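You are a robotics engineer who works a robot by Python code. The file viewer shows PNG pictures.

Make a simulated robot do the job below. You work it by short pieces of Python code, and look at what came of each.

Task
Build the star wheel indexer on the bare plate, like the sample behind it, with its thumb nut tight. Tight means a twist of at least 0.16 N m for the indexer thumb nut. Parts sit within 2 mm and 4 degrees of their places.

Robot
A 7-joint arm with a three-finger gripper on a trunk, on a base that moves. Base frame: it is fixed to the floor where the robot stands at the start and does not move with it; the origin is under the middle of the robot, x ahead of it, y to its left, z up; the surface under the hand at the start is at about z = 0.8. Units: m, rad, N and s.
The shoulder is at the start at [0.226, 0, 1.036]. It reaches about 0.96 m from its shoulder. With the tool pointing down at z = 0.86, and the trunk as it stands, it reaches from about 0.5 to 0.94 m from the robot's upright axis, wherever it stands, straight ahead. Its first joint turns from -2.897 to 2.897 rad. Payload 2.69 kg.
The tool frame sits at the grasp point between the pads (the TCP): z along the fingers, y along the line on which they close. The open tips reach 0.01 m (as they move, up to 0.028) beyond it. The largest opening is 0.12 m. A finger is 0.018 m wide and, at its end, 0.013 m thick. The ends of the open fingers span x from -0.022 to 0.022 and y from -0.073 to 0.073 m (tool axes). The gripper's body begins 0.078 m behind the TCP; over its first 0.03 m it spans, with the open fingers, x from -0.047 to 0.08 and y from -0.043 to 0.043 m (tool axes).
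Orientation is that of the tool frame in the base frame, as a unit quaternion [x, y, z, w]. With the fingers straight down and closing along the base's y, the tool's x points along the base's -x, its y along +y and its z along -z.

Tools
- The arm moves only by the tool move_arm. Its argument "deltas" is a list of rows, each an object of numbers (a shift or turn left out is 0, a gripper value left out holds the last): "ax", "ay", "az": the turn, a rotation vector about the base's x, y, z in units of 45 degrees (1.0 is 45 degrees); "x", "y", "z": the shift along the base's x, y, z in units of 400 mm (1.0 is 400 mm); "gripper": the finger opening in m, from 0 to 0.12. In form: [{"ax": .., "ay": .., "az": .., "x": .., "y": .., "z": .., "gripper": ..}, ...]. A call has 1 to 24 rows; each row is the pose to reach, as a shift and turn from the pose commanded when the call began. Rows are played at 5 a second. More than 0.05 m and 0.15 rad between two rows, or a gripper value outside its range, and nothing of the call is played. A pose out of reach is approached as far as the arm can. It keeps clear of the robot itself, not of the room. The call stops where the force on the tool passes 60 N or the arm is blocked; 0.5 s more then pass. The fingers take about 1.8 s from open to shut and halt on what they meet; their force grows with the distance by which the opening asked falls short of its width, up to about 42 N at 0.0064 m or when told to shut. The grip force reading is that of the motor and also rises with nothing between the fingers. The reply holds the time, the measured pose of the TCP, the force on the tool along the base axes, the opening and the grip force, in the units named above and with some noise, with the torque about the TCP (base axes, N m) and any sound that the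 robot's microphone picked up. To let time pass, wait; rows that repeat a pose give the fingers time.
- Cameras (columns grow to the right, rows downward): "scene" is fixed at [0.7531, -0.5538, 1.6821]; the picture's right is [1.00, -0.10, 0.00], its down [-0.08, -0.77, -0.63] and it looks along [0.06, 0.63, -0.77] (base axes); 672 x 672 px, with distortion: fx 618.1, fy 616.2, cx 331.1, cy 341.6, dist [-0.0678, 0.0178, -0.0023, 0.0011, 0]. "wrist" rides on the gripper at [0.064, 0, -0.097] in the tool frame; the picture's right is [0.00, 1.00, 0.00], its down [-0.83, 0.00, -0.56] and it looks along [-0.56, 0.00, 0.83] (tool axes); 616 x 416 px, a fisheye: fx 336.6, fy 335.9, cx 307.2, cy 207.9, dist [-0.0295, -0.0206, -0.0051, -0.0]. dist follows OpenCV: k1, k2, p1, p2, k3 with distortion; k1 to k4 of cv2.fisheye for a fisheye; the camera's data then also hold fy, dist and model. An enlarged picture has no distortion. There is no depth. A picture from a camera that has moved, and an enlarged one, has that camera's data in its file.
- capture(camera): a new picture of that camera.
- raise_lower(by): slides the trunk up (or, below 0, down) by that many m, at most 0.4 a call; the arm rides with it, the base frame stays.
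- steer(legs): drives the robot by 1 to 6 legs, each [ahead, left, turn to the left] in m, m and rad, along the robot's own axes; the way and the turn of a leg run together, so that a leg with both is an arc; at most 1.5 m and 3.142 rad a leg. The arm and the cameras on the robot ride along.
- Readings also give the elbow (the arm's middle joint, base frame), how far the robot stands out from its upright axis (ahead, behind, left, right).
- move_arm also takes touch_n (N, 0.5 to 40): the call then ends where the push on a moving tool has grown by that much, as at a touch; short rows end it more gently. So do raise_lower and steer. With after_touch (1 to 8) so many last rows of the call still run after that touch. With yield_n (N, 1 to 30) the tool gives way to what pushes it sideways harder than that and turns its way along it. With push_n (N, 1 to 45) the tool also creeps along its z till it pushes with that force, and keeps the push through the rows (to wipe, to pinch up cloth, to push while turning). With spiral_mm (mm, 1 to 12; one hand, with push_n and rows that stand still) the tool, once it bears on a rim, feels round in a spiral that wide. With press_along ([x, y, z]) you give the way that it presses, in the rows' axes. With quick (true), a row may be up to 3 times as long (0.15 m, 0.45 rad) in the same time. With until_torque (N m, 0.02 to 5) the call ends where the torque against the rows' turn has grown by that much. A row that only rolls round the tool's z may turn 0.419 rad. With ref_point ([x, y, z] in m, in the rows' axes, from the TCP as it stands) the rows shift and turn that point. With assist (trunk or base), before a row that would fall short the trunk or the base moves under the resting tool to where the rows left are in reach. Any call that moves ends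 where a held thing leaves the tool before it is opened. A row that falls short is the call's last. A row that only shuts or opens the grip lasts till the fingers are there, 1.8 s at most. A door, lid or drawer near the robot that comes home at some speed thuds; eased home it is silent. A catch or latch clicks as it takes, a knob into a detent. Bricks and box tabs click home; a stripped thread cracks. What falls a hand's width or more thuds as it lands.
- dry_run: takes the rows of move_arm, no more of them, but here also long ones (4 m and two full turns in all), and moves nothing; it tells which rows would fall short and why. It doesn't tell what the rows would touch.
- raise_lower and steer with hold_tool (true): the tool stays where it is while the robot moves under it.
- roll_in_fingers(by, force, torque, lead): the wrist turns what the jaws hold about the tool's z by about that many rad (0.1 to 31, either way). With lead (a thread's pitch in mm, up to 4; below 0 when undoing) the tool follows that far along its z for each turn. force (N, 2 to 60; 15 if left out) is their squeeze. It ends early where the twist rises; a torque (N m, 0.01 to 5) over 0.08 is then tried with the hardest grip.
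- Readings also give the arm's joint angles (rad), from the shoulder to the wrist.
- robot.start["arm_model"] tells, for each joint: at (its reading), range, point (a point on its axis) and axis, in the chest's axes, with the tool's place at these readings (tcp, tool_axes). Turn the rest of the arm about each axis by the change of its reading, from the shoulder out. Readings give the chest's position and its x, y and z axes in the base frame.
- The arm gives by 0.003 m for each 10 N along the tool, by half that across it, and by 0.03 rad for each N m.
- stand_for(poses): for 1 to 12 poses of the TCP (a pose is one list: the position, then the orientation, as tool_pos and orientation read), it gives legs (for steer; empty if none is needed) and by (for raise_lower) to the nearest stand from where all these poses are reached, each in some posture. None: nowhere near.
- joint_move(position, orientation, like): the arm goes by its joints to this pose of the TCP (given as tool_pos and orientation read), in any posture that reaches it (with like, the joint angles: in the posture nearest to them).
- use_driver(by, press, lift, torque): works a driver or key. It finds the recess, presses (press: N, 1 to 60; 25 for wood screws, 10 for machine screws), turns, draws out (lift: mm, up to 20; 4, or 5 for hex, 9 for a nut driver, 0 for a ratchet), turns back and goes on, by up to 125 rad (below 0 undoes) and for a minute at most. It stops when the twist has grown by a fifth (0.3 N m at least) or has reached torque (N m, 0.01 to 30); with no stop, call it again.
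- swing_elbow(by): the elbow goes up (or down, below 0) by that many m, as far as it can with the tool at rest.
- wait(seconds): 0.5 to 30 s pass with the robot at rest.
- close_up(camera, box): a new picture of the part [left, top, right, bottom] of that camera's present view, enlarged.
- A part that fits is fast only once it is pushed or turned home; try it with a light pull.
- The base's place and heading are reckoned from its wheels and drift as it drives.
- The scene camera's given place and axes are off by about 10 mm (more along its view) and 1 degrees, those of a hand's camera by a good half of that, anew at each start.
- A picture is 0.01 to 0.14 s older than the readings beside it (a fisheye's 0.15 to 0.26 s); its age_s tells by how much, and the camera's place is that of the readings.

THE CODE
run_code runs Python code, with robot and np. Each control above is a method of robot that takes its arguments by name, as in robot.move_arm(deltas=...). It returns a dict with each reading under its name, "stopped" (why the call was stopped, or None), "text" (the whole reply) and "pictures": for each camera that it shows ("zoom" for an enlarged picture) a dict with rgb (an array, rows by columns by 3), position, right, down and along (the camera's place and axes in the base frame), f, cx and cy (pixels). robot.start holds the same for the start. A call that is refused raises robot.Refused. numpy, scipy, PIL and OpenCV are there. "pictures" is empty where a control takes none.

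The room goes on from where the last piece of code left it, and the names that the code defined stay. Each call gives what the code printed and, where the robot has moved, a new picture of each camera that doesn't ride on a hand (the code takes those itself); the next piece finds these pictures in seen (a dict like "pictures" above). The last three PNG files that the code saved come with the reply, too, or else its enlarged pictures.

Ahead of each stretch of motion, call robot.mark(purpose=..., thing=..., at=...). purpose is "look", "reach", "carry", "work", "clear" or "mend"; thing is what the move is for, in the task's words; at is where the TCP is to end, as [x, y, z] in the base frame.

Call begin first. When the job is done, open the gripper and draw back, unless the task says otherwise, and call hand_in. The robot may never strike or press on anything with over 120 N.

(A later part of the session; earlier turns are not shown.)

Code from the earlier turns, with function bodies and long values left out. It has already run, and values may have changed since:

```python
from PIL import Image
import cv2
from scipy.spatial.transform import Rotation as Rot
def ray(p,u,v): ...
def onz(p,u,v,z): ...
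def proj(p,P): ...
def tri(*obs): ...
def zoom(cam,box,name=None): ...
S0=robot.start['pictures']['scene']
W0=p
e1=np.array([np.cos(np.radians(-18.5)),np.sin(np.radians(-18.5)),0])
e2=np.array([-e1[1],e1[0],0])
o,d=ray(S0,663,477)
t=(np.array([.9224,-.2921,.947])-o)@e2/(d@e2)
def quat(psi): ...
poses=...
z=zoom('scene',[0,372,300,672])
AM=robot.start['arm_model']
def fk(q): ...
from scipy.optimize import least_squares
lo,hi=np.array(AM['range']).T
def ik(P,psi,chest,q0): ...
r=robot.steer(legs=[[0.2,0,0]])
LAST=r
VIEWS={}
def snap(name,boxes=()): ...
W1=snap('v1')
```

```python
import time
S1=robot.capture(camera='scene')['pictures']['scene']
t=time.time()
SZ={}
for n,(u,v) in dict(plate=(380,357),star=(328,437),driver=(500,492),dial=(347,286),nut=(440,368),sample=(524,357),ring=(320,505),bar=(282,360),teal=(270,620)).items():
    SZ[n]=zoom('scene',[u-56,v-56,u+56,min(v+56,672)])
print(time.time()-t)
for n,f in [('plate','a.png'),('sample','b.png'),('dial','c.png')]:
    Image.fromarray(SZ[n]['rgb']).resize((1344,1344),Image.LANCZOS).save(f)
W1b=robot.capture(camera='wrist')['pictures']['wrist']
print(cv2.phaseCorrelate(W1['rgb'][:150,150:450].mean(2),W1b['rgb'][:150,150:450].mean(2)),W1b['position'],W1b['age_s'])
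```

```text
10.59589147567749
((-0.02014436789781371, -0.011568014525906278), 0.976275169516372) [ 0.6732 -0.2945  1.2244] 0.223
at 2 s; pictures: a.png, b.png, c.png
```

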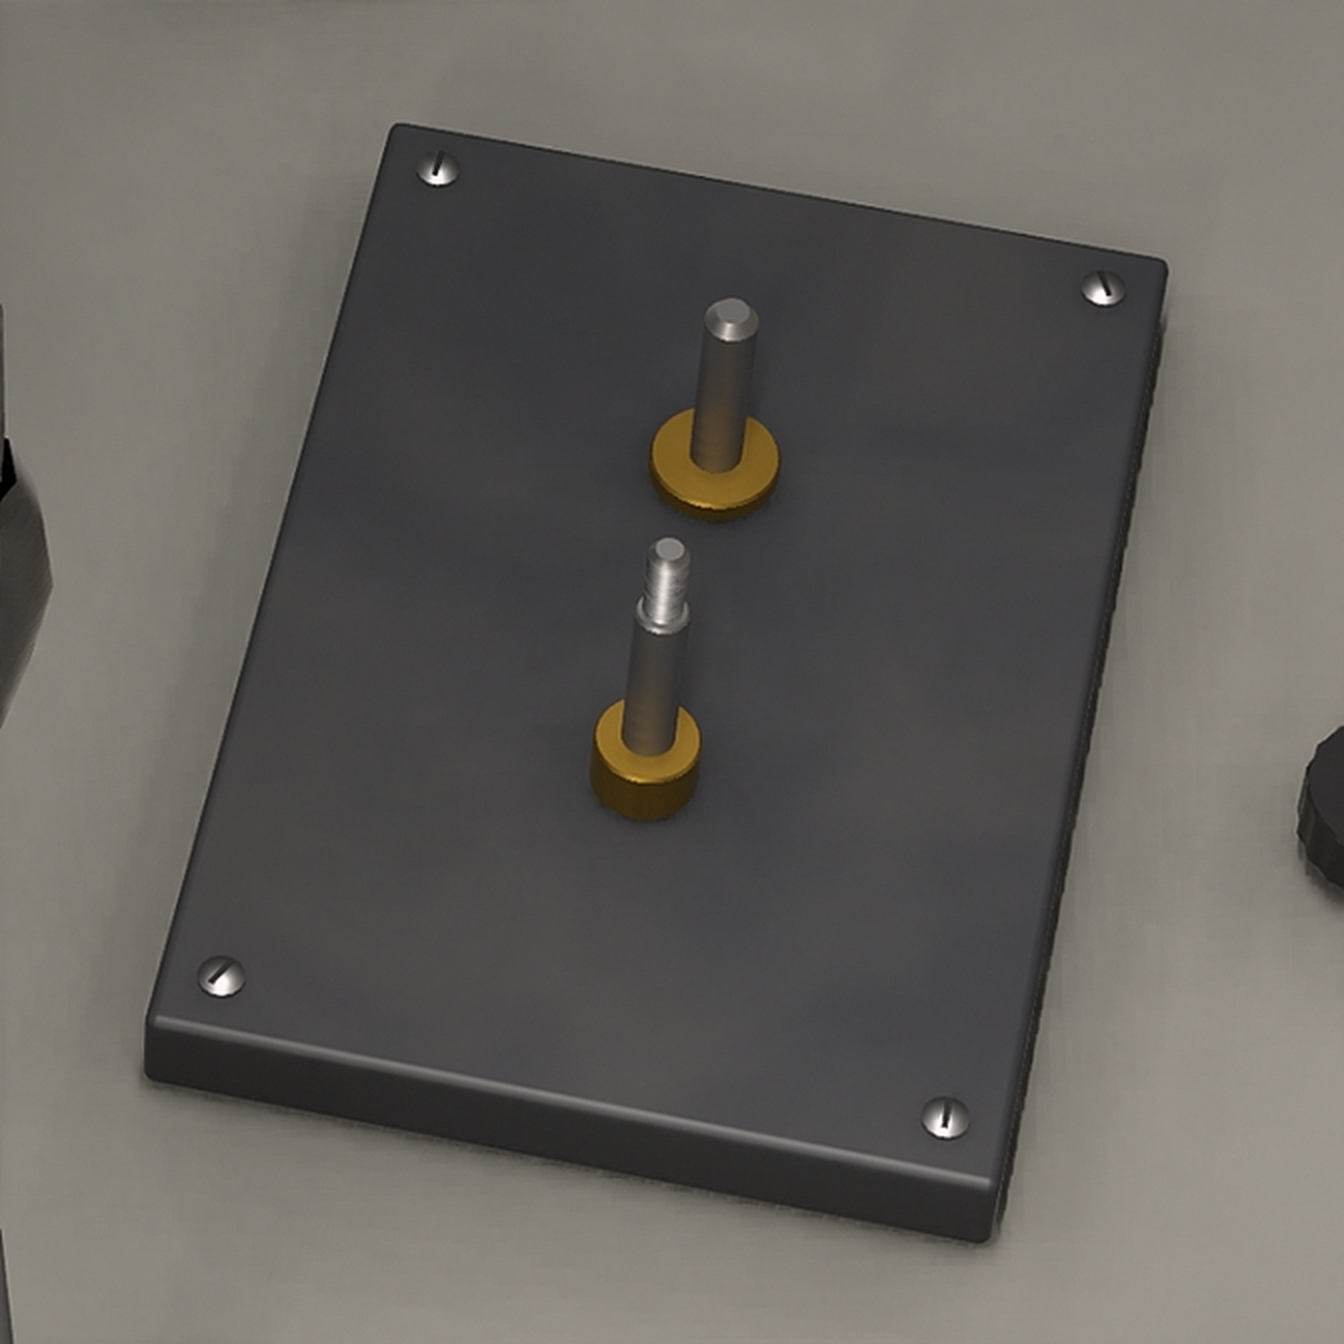

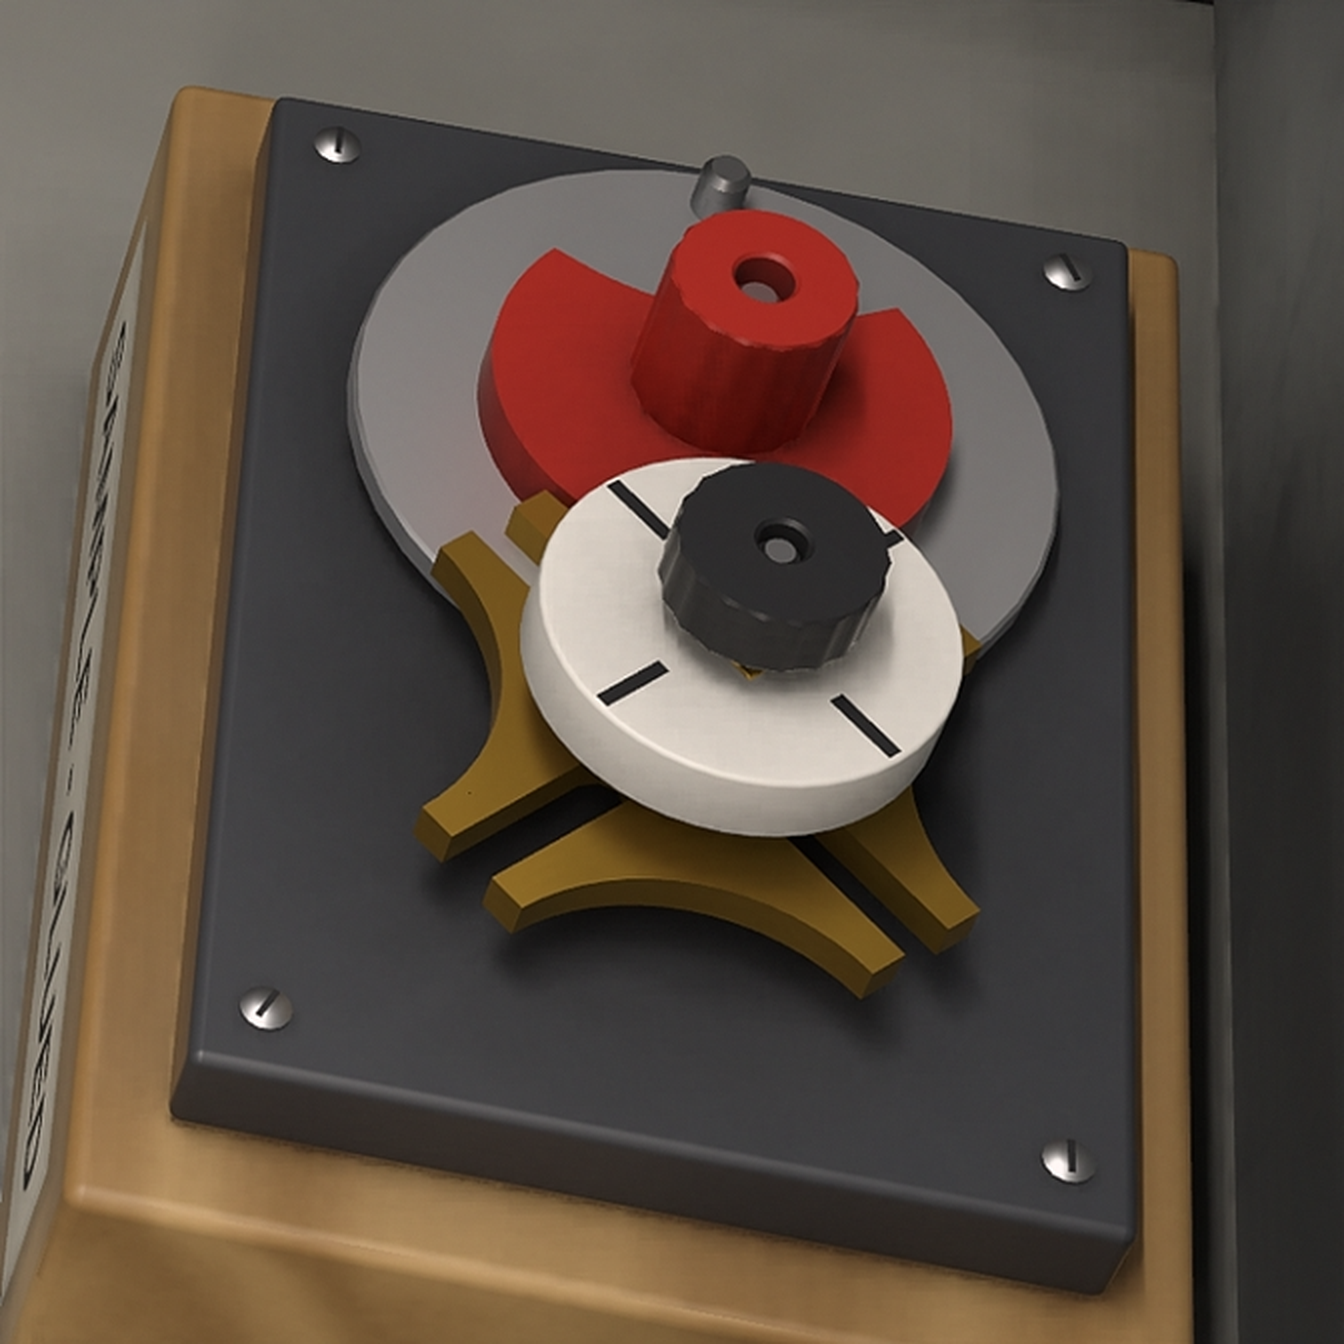

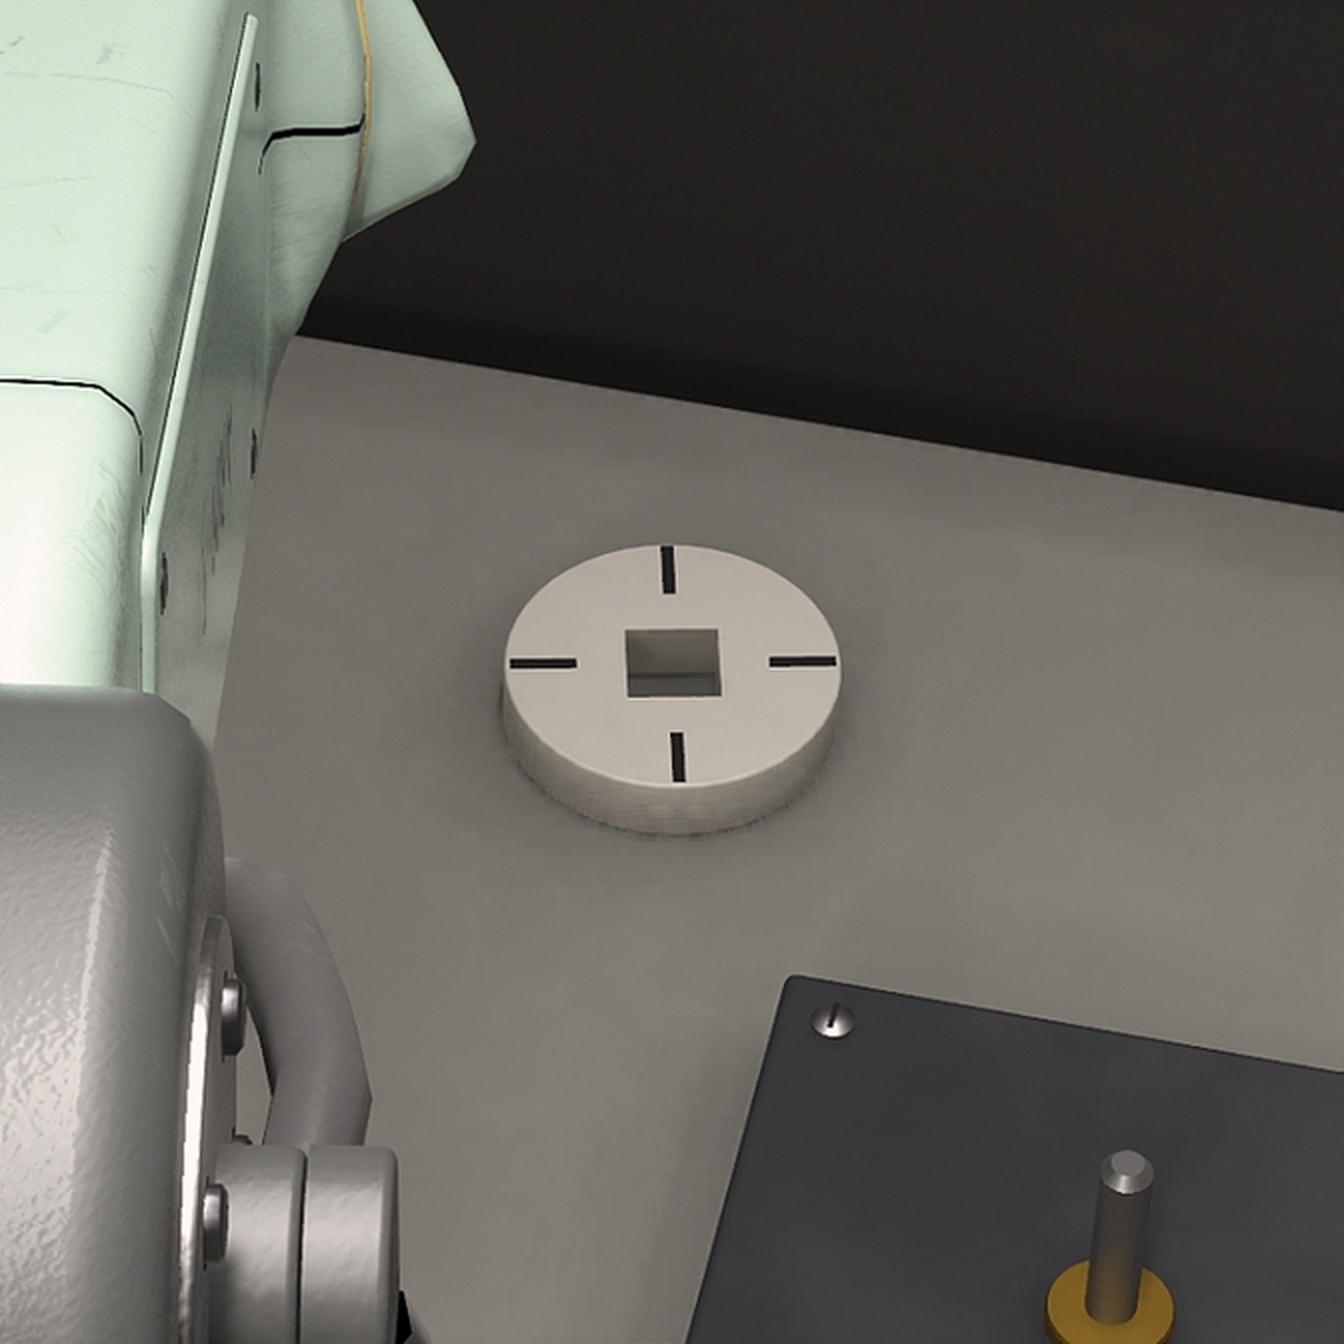

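```python
from scipy import ndimage as ndi
from scipy.optimize import minimize
DEL={'scene':np.zeros(6),'wrist':np.zeros(6)}
def Rof(p):
    M=np.array([p['right'],p['down'],p['along']]).T;U,_,V=np.linalg.svd(M);return U@V
def corr(p,cam,extra=None):
    d=DEL[cam];R=Rof(p);q=dict(p)
    pos=np.array(p['position'])+R@d[:3];R=R@Rot.from_rotvec(d[3:]).as_matrix()
    if extra is not None:
        pos=pos+extra[:3];R=Rot.from_rotvec(extra[3:]).as_matrix()@R
    q['position']=pos;q['right'],q['down'],q['along']=R.T;return q
def rect(p,C,half,res):
    n=int(round(2*half/res))+1;g=(np.arange(n)-(n-1)/2)*res
    X,Y=np.meshgrid(g,-g);P=np.stack([C[0]+X.ravel(),C[1]+Y.ravel(),np.full(n*n,C[2])],1)
    uv=proj(p,P).astype('float32').reshape(n,n,2)
    return cv2.remap(p['rgb'],uv[...,0],uv[...,1],cv2.INTER_CUBIC,borderMode=cv2.BORDER_REPLICATE)
def fitcircle(p,C,r,search=0.004,rtol=0.12,arc=None,N=300):
    half=r*1.25+search;res=2*half/N;im=rect(p,C,half,res);n=im.shape[0];c0=(n-1)/2
    pix=np.linalg.norm(np.array(C)-p['position'])/p['f']
    sg=max(1.0,0.8*pix/res);f=np.sqrt(im.astype(float)+4)
    gx=np.stack([ndi.gaussian_filter(f[...,k],sg,order=(0,1)) for k in range(3)],-1).astype('float32')
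    gy=np.stack([ndi.gaussian_filter(f[...,k],sg,order=(1,0)) for k in range(3)],-1).astype('float32')
    th=np.linspace(0,2*np.pi,90,endpoint=False) if arc is None else np.radians(arc)
    cs,sn=np.cos(th),-np.sin(th)
    G=[np.sqrt(np.linalg.norm(gx*c+gy*s,axis=2)+1e-4)-0.5*np.sqrt(np.linalg.norm(-gx*s+gy*c,axis=2)+1e-4) for c,s in zip(cs,sn)]
    m=int(search/res);best=(-1e9,);ci=int(c0)
    for rr in np.arange(r*(1-rtol)/res,r*(1+rtol)/res+.01,1.0):
        A=0
        for g,c,s in zip(G,cs,sn):
            x=int(round(ci+rr*c));y=int(round(ci+rr*s));A=A+g[y-m:y+m+1,x-m:x+m+1]
        j=np.unravel_index(A.argmax(),A.shape)
        if A[j]>best[0]: best=(A[j],ci+j[1]-m,ci+j[0]-m,rr)
    Gs=np.array(G)
    def cost(v): return -ndi.map_coordinates(Gs,[np.arange(len(cs)),v[1]+v[2]*sn,v[0]+v[2]*cs],order=1).mean()
    x0=np.array(best[1:],float);s=minimize(cost,x0,method='Nelder-Mead',options=dict(initial_simplex=np.vstack([x0,x0+np.eye(3)*.7]),xatol=.02))
    v=s.x;P=np.array([C[0]+(v[0]-c0)*res,C[1]-(v[1]-c0)*res,C[2]])
    vis=np.clip(im*min(3,230/max(1,np.percentile(im,99))),0,255).astype('uint8')
    for a in np.linspace(0,2*np.pi,24,endpoint=False): cv2.circle(vis,(int(round(v[0]+v[2]*np.cos(a))),int(round(v[1]+v[2]*np.sin(a)))),1,(0,255,0),-1)
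    cv2.drawMarker(vis,(int(round(v[0])),int(round(v[1]))),(0,255,255),cv2.MARKER_CROSS,8)
    return P,v[2]*res,-s.fun,cv2.resize(vis,(300,300))
def mosaic(ims,name,cols=4):
    ims=list(ims)
    while len(ims)%cols: ims.append(np.zeros_like(ims[0]))
    Image.fromarray(np.vstack([np.hstack(ims[i:i+cols]) for i in range(0,len(ims),cols)])).save(name)
def zoomat(cam,full,P,size=None,name=None):
    u,v=proj(corr(full,cam),P)[0];H,W=full['rgb'].shape[:2];s=size or (112 if cam=='scene' else 104)
    if not(0<u<W and 0<v<H): return None
    l=int(np.clip(u-s/2,0,W-s));t=int(np.clip(v-s/2,0,H-s))
    return zoom(cam,[l,t,l+s,t+s],name)
F={};RAD={}
def addf(n,p,u,v,z,r): F[n]=onz(corr(p,'scene'),u,v,z);RAD[n]=r
zp=SZ['plate']
for n,u,v,z,r in [('p1',437,168,.825,.0033),('p2',1103,288,.825,.0033),('p3',221,976,.825,.0033),('p4',945,1118,.825,.0033),('colA',715,458,.828,.0097),('colB',648,740,.837,.0078),('pinA',732,310,.863,.0023),('pinB',670,549,.885,.002)]: addf(n,zp,u/2,v/2,z,r)
zp=SZ['sample']
for n,u,v,z,r in [('s1',337,145,.905,.0033),('s2',1067,272,.905,.0033),('s3',266,1008,.905,.0033),('s4',1068,1161,.905,.0033),('sdrv',765,278,.947,.0042)]: addf(n,zp,u/2,v/2,z,r)
addf('dial',SZ['dial'],673/2,664/2,.82,.0255)
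addf('drv',S0,504.5,483.5,.848,.0042);addf('star',S0,328,430,.84,.0042);addf('nut',S0,440,366.5,.822,.0135);addf('ring',S0,305.5,502,.822,.016);addf('bar',S0,282.5,370,.83,.0035)
OBS={};PICS={}
def observe(view,cam,full,names,search=0.004,file='a.png',reuse=True,extra=None):
    ims=[]
    for n in names:
        z=PICS.get((view,n)) if reuse else None
        if z is None:
            c=corr(full,cam);need=2.6*(RAD[n]+.003)/np.linalg.norm(F[n]-c['position'])*full['f']
            z=zoomat(cam,full,F[n],size=int(max(need,112 if cam=='scene' else 104)))
        if z is None: print(n,'out');continue
        PICS[(view,n)]=z;c=corr(z,cam,extra)
        P,rr,sc,vis=fitcircle(c,F[n],RAD[n],search)
        d=Rof(c).T@(P-c['position']);OBS[(view,n)]=dict(cam=cam,d=d/np.linalg.norm(d),pos=np.array(z['position']),R=Rof(z),r=rr/np.linalg.norm(d))
        cv2.putText(vis,n,(4,18),0,.6,(255,255,0),2);ims.append(vis);print(view,n,((P-F[n])*1000)[:2].round(2),round(rr*1000,2),round(sc,2))
    mosaic(ims,file)
observe('sc','scene',S1,list(F))
```

```text
sc p1 [-0.22 -1.13] 2.2 0.52
sc p2 [-1.08 -1.55] 1.43 0.59
sc p3 [-0.34 -0.9 ] 2.25 0.54
sc p4 [-0.26 -0.38] 2.7 0.51
sc colA [0.02 0.76] 9.48 0.58
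sc colB [-0.07  0.76] 7.48 0.56
sc pinA [-0.05  0.1 ] 2.46 0.4
sc pinB [-0.16  0.21] 1.97 0.48
sc s1 [-0.28 -0.11] 2.97 0.47
sc s2 [-0.59 -0.36] 2.64 0.48
sc s3 [-0.16 -0.11] 3.08 0.49
sc s4 [-1.72 -0.52] 1.44 0.62
sc sdrv [-0.25 -0.2 ] 4.04 0.58
sc dial [-0.22  0.02] 27.59 1.04
sc drv [ 0.22 -0.79] 4.07 0.81
sc star [ 0.24 -0.43] 4.32 0.73
sc nut [ 1.29 -0.31] 13.26 0.73
sc ring [-0.26 -0.43] 15.94 1.16
sc bar [-1.63 -2.3 ] 3.07 0.11
at 2 s; pictures: a.png
```

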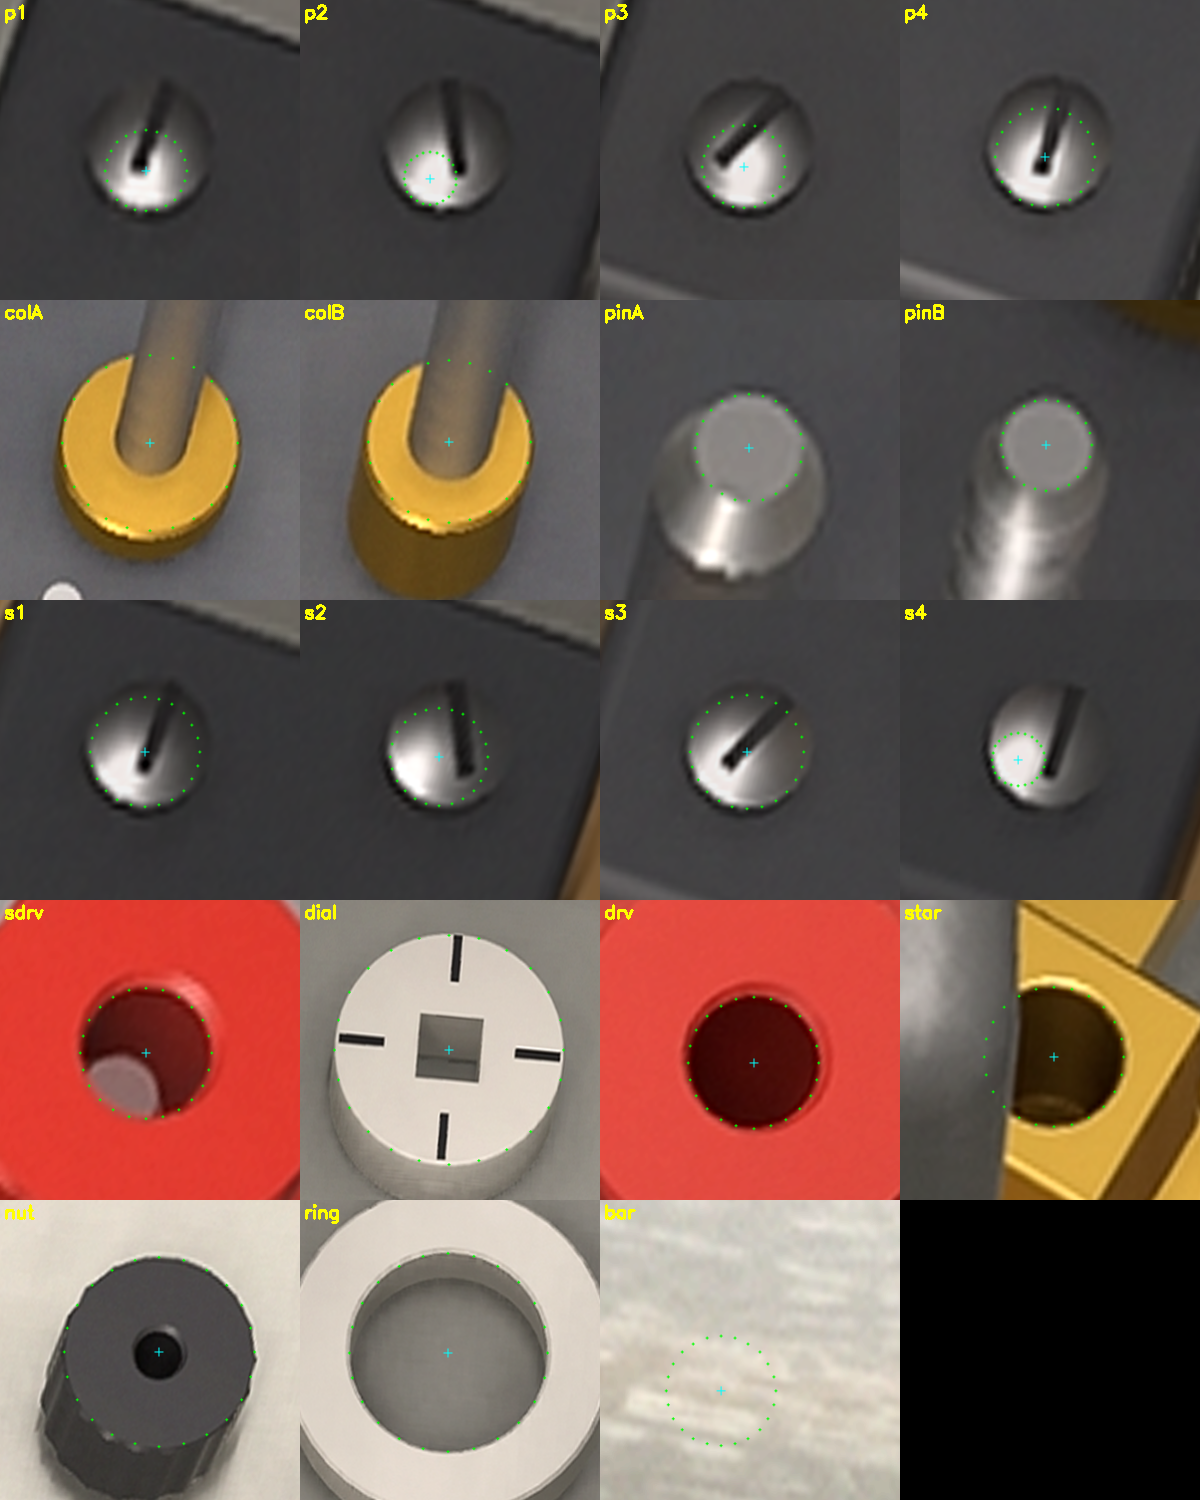

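```python
def fitcircle(p,C,r,search=0.004,rtol=0.06,arc=None,N=300,sat=None):
    half=r*1.25+search;res=2*half/N;im=rect(p,C,half,res);n=im.shape[0];c0=(n-1)/2
    pix=np.linalg.norm(np.array(C)-p['position'])/p['f']
    sg=max(1.0,0.8*pix/res);f=np.sqrt(im.astype(float)+4)
    gx=np.stack([ndi.gaussian_filter(f[...,k],sg,order=(0,1)) for k in range(3)],-1).astype('float32')*sg
    gy=np.stack([ndi.gaussian_filter(f[...,k],sg,order=(1,0)) for k in range(3)],-1).astype('float32')*sg
    th=np.linspace(0,2*np.pi,90,endpoint=False) if arc is None else np.radians(arc)
    cs,sn=np.cos(th),-np.sin(th)
    h=(lambda a:np.sqrt(a+1e-4)) if sat is None else (lambda a:a/(a+sat))
    G=[h(np.linalg.norm(gx*c+gy*s,axis=2))-0.5*h(np.linalg.norm(-gx*s+gy*c,axis=2)) for c,s in zip(cs,sn)]
    m=int(search/res);best=(-1e9,);ci=int(c0)
    for rr in np.linspace(r*(1-rtol)/res,r*(1+rtol)/res,int(2*r*rtol/res)+2):
        A=0
        for g,c,s in zip(G,cs,sn):
            x=int(round(ci+rr*c));y=int(round(ci+rr*s));A=A+g[y-m:y+m+1,x-m:x+m+1]
        j=np.unravel_index(A.argmax(),A.shape)
        if A[j]>best[0]: best=(A[j],ci+j[1]-m,ci+j[0]-m,rr)
    Gs=np.array(G)
    def cost(v): return -ndi.map_coordinates(Gs,[np.arange(len(cs)),v[1]+v[2]*sn,v[0]+v[2]*cs],order=1).mean()+max(0,abs(v[2]-r/res)-rtol*r/res)
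    x0=np.array(best[1:],float);s=minimize(cost,x0,method='Nelder-Mead',options=dict(initial_simplex=np.vstack([x0,x0+np.eye(3)*.7]),xatol=.02))
    v=s.x;P=np.array([C[0]+(v[0]-c0)*res,C[1]-(v[1]-c0)*res,C[2]])
    vis=np.clip(im*min(3,230/max(1,np.percentile(im,99))),0,255).astype('uint8')
    for a in np.linspace(0,2*np.pi,24,endpoint=False): cv2.circle(vis,(int(round(v[0]+v[2]*np.cos(a))),int(round(v[1]+v[2]*np.sin(a)))),1,(0,255,0),-1)
    cv2.drawMarker(vis,(int(round(v[0])),int(round(v[1]))),(0,255,255),cv2.MARKER_CROSS,8)
    return P,v[2]*res,-s.fun,cv2.resize(vis,(N,N))
SCREWS=['p1','p2','p3','p4','s1','s2','s3','s4']
for n in SCREWS: RAD[n]=.0035
RAD.update(dial=.0275,pinA=.00245,drv=.0042,sdrv=.0042,star=.0043,colA=.0097,colB=.0077,nut=.0134)
EX={}
def observe(view,cam,full,names,search=0.003,file='a.png',reuse=True):
    ims=[]
    for n in names:
        z=PICS.get((view,n)) if reuse else None
        if z is None:
            c=corr(full,cam);need=2.6*(RAD[n]+.003)/np.linalg.norm(F[n]-c['position'])*full['f']
            z=zoomat(cam,full,F[n],size=int(max(need,112 if cam=='scene' else 104)))
        if z is None: print(n,'out');continue
        PICS[(view,n)]=z;c=corr(z,cam,EX.get(view))
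        P,rr,sc,vis=fitcircle(c,F[n],RAD[n],search,**(dict(rtol=.03,sat=.15) if n in SCREWS else {}))
        d=Rof(c).T@(P-c['position']);OBS[(view,n)]=dict(cam=cam,d=d/np.linalg.norm(d),pos=np.array(z['position']),R=Rof(z),r=rr/np.linalg.norm(d),s=.0003 if n in SCREWS else .00015)
        cv2.putText(vis,n,(4,18),0,.6,(255,255,0),2);ims.append(vis);print(view,n,((P-F[n])*1000)[:2].round(2),round(rr*1000,2),round(sc,2))
    mosaic(ims,file)
def manual(view,cam,p,n,u,v,s=.0015):
    o,d=ray(p,u,v);OBS[(view,n)]=dict(cam=cam,d=Rof(p).T@d,pos=np.array(p['position']),R=Rof(p),s=s)
def BA(verbose=True,sp=.0004,sr=.001):
    names=sorted({n for v,n in OBS});views=sorted({v for (v,n),o in OBS.items() if o['cam']=='wrist'})
    x0=np.r_[DEL['scene'],DEL['wrist'],np.concatenate([EX.get(v,np.zeros(6)) for v in views]),np.concatenate([F[n] for n in names])]
    def un(x):
        k=12+6*len(views);return {'scene':x[:6],'wrist':x[6:12]},dict(zip(views,x[12:k].reshape(-1,6))),dict(zip(names,x[k:].reshape(-1,3)))
    def res(x,det=False):
        D,E,P=un(x);out=[];dd={};RD={k:Rot.from_rotvec(d[3:]).as_matrix() for k,d in D.items()};RE={k:Rot.from_rotvec(d[3:]).as_matrix() for k,d in E.items()}
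        for (v,n),o in OBS.items():
            pos=o['pos']+o['R']@D[o['cam']][:3];d=o['R']@RD[o['cam']]@o['d']
            if v in E: pos=pos+E[v][:3];d=RE[v]@d
            w=P[n]-pos;e=w-d*(w@d);out.append(e/o['s']);dd[(v,n)]=e
        if det: return dd
        out+=[D['scene'][:3]/.012,D['scene'][3:]/.017,D['wrist'][:3]/.006,D['wrist'][3:]/.01]
        for v in views: out+=[E[v][:3]/sp,E[v][3:]/sr]
        for n in names: out.append((P[n]-F[n])/.1)
        for a,b in (('pinA','colA'),('pinB','colB')): out.append((P[a]-P[b])[:2]/.0002)
        for g in 'ps':
            for i in '234': out.append([(P[g+i][2]-P[g+'1'][2])/.0002])
        for i in '234': out.append([(np.linalg.norm(P['p'+i]-P['p1'])-np.linalg.norm(P['s'+i]-P['s1']))/.0002])
        return np.concatenate(out)
    s=least_squares(res,x0,loss='soft_l1',f_scale=2,x_scale=1e-3);D,E,P=un(s.x);dd=res(s.x,True)
    sd=np.sqrt(np.diag(np.linalg.inv(s.jac.T@s.jac)));sD,sE,sP=un(sd)
    DEL.update(D);EX.update(E);F.update(P)
    for k in D: print(k,(D[k]*1000).round(2),'+-',(sD[k]*1000).round(2))
    if verbose:
        for v in views: print(v,(E[v]*1000).round(2))
        for n in names: print(n,P[n].round(4),(sP[n]*1000).round(1),{v:round(float(np.linalg.norm(e))*1000,2) for (v,m),e in dd.items() if m==n})
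OBS.clear()
observe('sc','scene',S1,[n for n in F if n!='bar'],search=.002)
manual('sc','scene',S0,'bar',282.5,370)
for n,u,v in [('ring',815,173),('star',966,262),('bar',1109,195),('dial',1196,357),('drv',757,549),('s3',931,587),('p3',1051,305),('p1',1146,369)]: manual('v1','wrist',W1,n,u/2-.25,v/2-.25)
BA()
observe('v1','wrist',W1,['ring','star','bar','dial','drv','s3','s4','sdrv','p3','p1'],file='b.png')
```

```text
sc p1 [-0.03  0.27] 3.51 0.52
sc p2 [-0.14  0.35] 3.56 0.58
sc p3 [0.03 0.37] 3.45 0.6
sc p4 [-0.    0.53] 3.48 0.62
sc colA [0.03 0.76] 9.47 0.87
sc colB [-0.07  0.76] 7.48 0.89
sc pinA [-0.05  0.11] 2.46 0.91
sc pinB [-0.17  0.2 ] 1.96 1.09
sc s1 [-0.08  0.39] 3.44 0.59
sc s2 [-0.2   0.26] 3.48 0.56
sc s3 [-0.08  0.26] 3.48 0.62
sc s4 [-0.02  0.34] 3.47 0.54
sc sdrv [-0.25 -0.2 ] 4.04 1.11
sc dial [-0.21  0.  ] 27.58 1.08
sc drv [ 0.21 -0.78] 4.07 1.51
sc star [ 0.24 -0.42] 4.32 1.36
sc nut [ 1.31 -0.29] 13.24 0.96
sc ring [-0.27 -0.44] 15.93 1.33
scene [  0.33   0.39  -0.12  -9.06   2.93 -12.32] +- [ 7.55  8.57 10.72  9.43  7.07  7.91]
wrist [ 0.7  -0.15 -0.33  1.43  1.87  3.63] +- [5.44 5.57 5.45 8.18 8.46 8.64]
v1 [-0.    0.    0.    0.04  0.01 -0.02]
bar [0.7358 0.0699 0.8349] [ 7.  14.2 16.1] {'sc': 0.11, 'v1': 0.11}
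colA [0.919  0.1327 0.8234] [13.  44.6 55.5] {'sc': 0.01}
colB [0.8997 0.0729 0.8343] [12.2 42.8 57.4] {'sc': 0.01}
dial [0.8672 0.2677 0.8268] [ 8.7 17.1 14.9] {'sc': 0.01, 'v1': 1.06}
drv [ 1.0547 -0.175   0.8444] [ 9.7  8.  12.2] {'sc': 0.01, 'v1': 0.52}
nut [1.0106 0.0668 0.818 ] [24.7 57.1 79.1] {'sc': 0.0}
p1 [0.8839 0.1901 0.8267] [ 8.4 14.2 13.1] {'sc': 0.1, 'v1': 1.42}
p2 [0.982  0.1579 0.8267] [ 9.5 13.7 13.1] {'sc': 0.05}
p3 [0.8351 0.0418 0.8267] [ 7.3 10.9 13.1] {'sc': 0.02, 'v1': 0.78}
p4 [0.9333 0.0095 0.8267] [ 8.3 10.5 13.1] {'sc': 0.0}
pinA [0.919  0.1327 0.857 ] [13.  44.6 53.3] {'sc': 0.01}
pinB [0.8997 0.0729 0.8778] [12.2 42.8 54.5] {'sc': 0.01}
ring [ 0.7587 -0.1672  0.8215] [ 6.4  8.1 15. ] {'sc': 0.0, 'v1': 0.02}
s1 [1.1057 0.1159 0.8964] [11.2 12.7 11.5] {'sc': 0.05}
s2 [1.2037 0.0834 0.8964] [12.9 12.4 11.5] {'sc': 0.05}
s3 [ 1.0571 -0.0325  0.8964] [ 9.9  9.7 11.5] {'sc': 0.03, 'v1': 0.49}
s4 [ 1.1551 -0.0648  0.8964] [11.6  9.5 11.5] {'sc': 0.0}
sdrv [1.1353 0.0465 0.9441] [38.1 58.9 72.2] {'sc': 0.0}
star [ 0.802  -0.0602  0.8448] [ 6.8  9.6 13.6] {'sc': 0.01, 'v1': 0.55}
v1 ring [1.01 0.9 ] 15.9 1.29
v1 star [0.52 1.48] 4.18 1.7
v1 bar [0.69 1.  ] 3.71 1.61
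v1 dial [0.91 1.83] 27.26 1.17
v1 drv [ 4.23 -0.21] 3.95 1.17
v1 s3 [2.21 0.56] 3.4 0.59
v1 s4 [ 1.28 -0.02] 3.4 0.57
v1 sdrv [-0.05  1.98] 4.45 0.43
v1 p3 [2.13 2.61] 3.4 0.49
v1 p1 [2.37 2.45] 3.4 0.65
at 2 s; pictures: a.png, b.png
```

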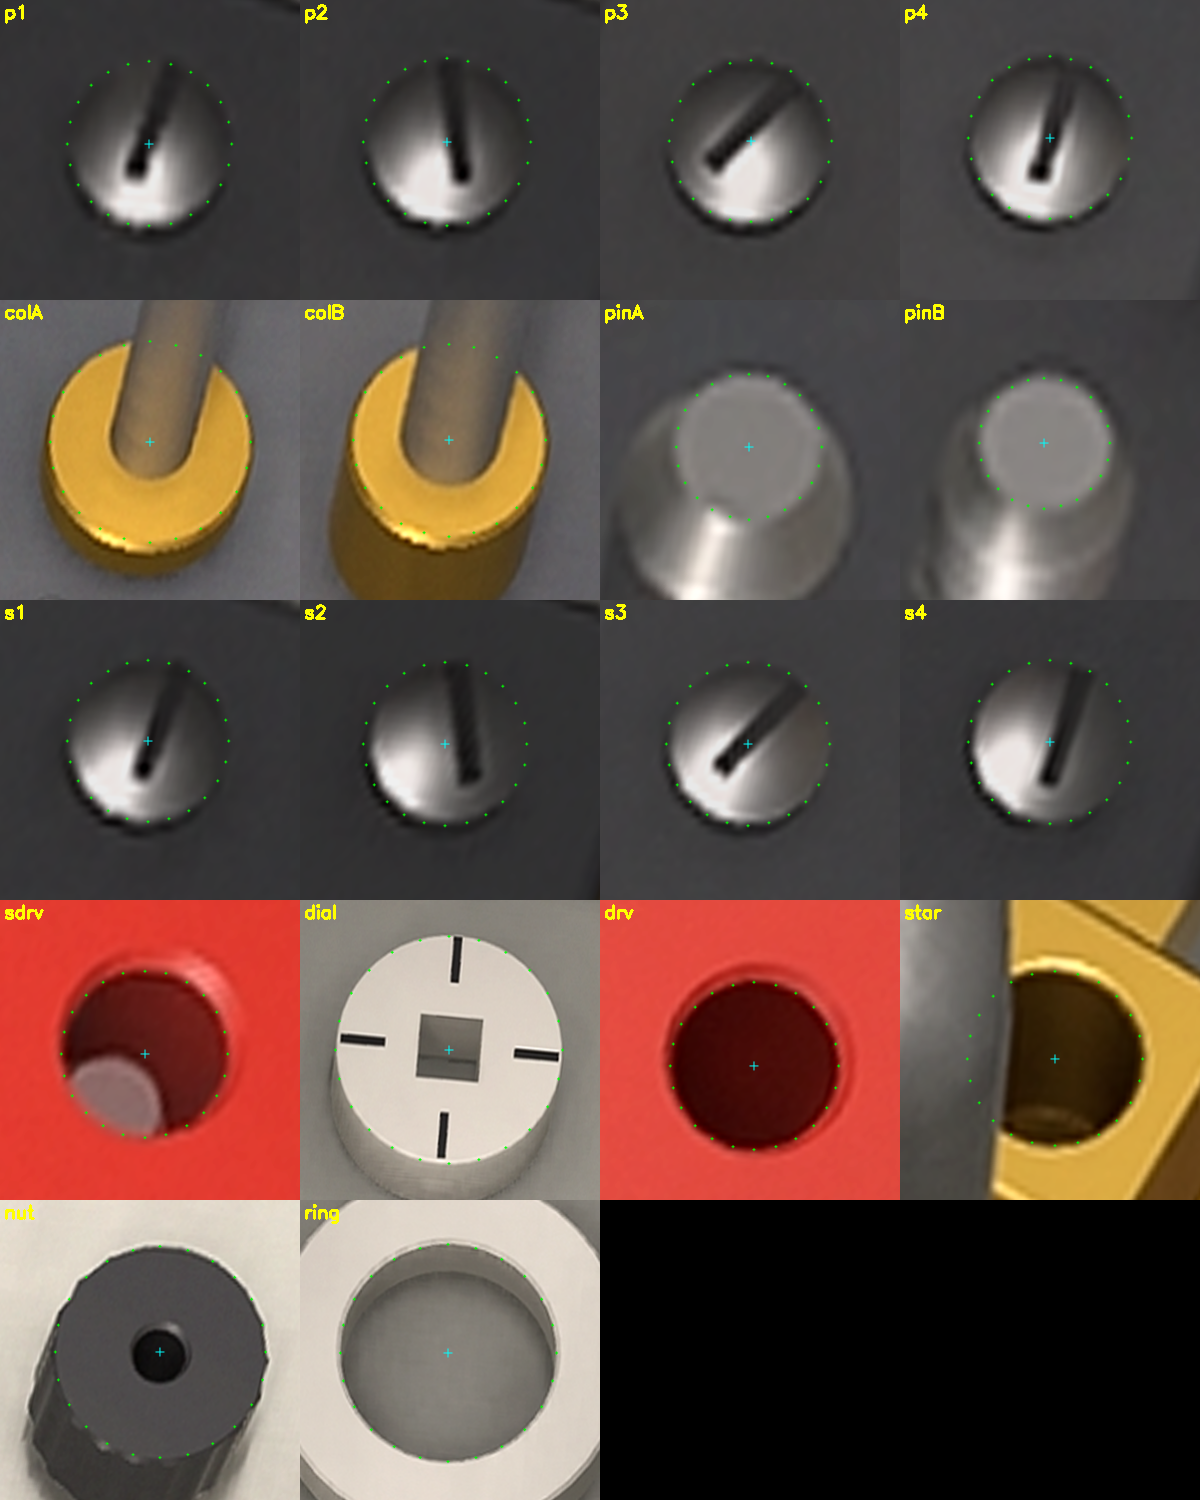

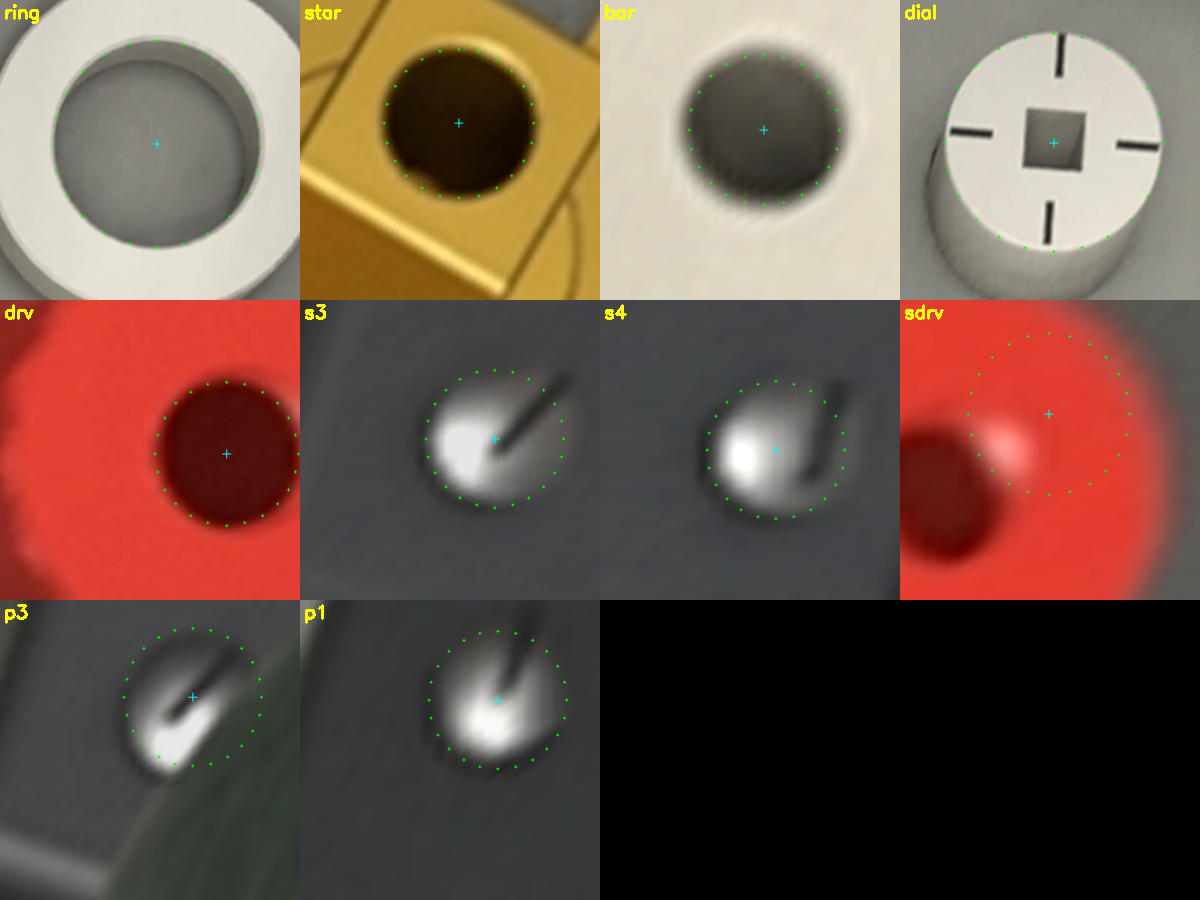

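```python
del OBS[('v1','p3')],OBS[('v1','sdrv')]
RAD['bar']=.004
BA(False)
F['sdrv']=onz(corr(SZ['sample'],'scene'),765/2,278/2,F['s1'][2]+.04)
observe('v1','wrist',W1,['bar','drv','sdrv'],search=.005,file='b.png')
BA(False)
RD0=Rot.from_quat([0,1,0,0])
def Rpsi(psi): return Rot.from_euler('z',psi,degrees=True)*RD0
CMD=dict(p=np.array(LAST['tool_pos']),R=Rot.from_quat(LAST['orientation']),psi=0.3,g=0.12)
from scipy.interpolate import CubicSpline
def row(P,R,g=None):
    d=(np.array(P)-CMD['p'])/.4;a=(R*CMD['R'].inv()).as_rotvec()/(np.pi/4)
    o=dict(x=float(d[0]),y=float(d[1]),z=float(d[2]),ax=float(a[0]),ay=float(a[1]),az=float(a[2]))
    if g is not None:o['gripper']=float(g)
    return o
def brief(r):
    print({k:r.get(k) for k in ['stopped','clock','tool_pos','orientation','force','moment','gripper_width','grip_force','joint angles','elbow','chest position']})
LOG=[]
def go(pts,psi=None,g=None,step=.035,astep=.13,n=None,dry=False,hold=0,ease=True,**kw):
    global LAST
    pts=np.vstack([CMD['p'],np.atleast_2d(pts)]);psi=CMD['psi'] if psi is None else psi
    s=np.r_[0,np.cumsum(np.linalg.norm(np.diff(pts,axis=0),axis=1)+1e-9)];cs=CubicSpline(s/s[-1],pts,bc_type='natural')
    n=n or int(max(1,np.ceil(s[-1]/step),np.ceil(abs(np.radians(psi-CMD['psi']))/astep)))
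    w=np.ones(n)
    if ease and n>=3: w=np.r_[.5,np.ones(n-1),.5]
    ts=np.cumsum(w)/w.sum();rows=[]
    for t in ts:
        R=Rot.from_euler('z',t*(psi-CMD['psi']),degrees=True)*CMD['R'];rows.append(row(cs(t),R,g))
    rows+=[rows[-1]]*hold
    if dry: print(len(rows),robot.dry_run(deltas=rows)['text']);return
    r=robot.move_arm(deltas=rows,**kw);LAST=r
    CMD.update(p=pts[-1].copy(),R=R,psi=psi)
    if g is not None: CMD['g']=g
    if r['stopped']: CMD['p']=np.array(r['tool_pos']);print(r['text'])
    else: brief(r)
    LOG.append((CMD['p'].copy(),psi,r['tool_pos'],r['orientation']))
    return r
robot.mark(purpose='reach',thing='driver wheel of the indexer',at=[1.055,-0.175,0.85])
go([[.79,-.2,1.09],[.86,-.12,1.05]],5,.055,dry=True)
r=go([[.79,-.2,1.09],[.86,-.12,1.05]],5,.055)
W2=snap('v2');print({k:v for k,v in W2.items() if k!='rgb'})
```

```text
scene [  2.93  -1.75   0.57 -11.46   2.48 -11.03] +- [ 6.61  7.3  10.68  8.25  6.59  7.27]
wrist [-0.16 -0.9  -0.18 -3.93  0.1   3.3 ] +- [5.36 5.52 5.37 5.3  7.7  8.32]
v1 bar [-0.03 -0.04] 3.87 1.62
v1 drv [0.17 0.05] 3.95 1.26
v1 sdrv [-0.36 -0.14] 3.95 1.0
scene [  2.63  -1.52   1.15 -11.47   2.73 -10.99] +- [ 6.32  7.12 10.64  8.15  6.42  7.26]
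wrist [-0.36 -0.6  -0.33 -3.68 -0.09  3.32] +- [5.35 5.48 5.36 4.78 7.68 8.25]
8 every row is in reach
{'stopped': None, 'clock': 4.4, 'tool_pos': [0.859, -0.119, 1.0522], 'orientation': [-0.042, 0.999, -0.001, 0.0], 'force': [-0.7, -1.1, -0.4], 'moment': [0.0, -0.01, 0.02], 'gripper_width': 0.0552, 'grip_force': 0.0, 'joint angles': [-0.663, 1.89, 1.173, 1.742, 1.166, 1.883, 1.855], 'elbow': [0.7056, 0.1857, 1.1639], 'chest position': [0.323, 0.0011, 1.0372]}
{'position': array([ 0.7952, -0.1245,  1.1484]), 'right': array([-0.0869,  0.9962, -0.0028]), 'down': array([0.8299, 0.0739, 0.553 ]), 'along': array([ 0.5512,  0.0457, -0.8332]), 'f': 336.6, 'cx': 307.2, 'cy': 207.9, 'fy': 335.9, 'dist': array([-0.0295, -0.0206, -0.0051, -0.    ]), 'model': 'fisheye', 'age_s': 0.24}
at 4 s; pictures: scene, b.png, w.png
```

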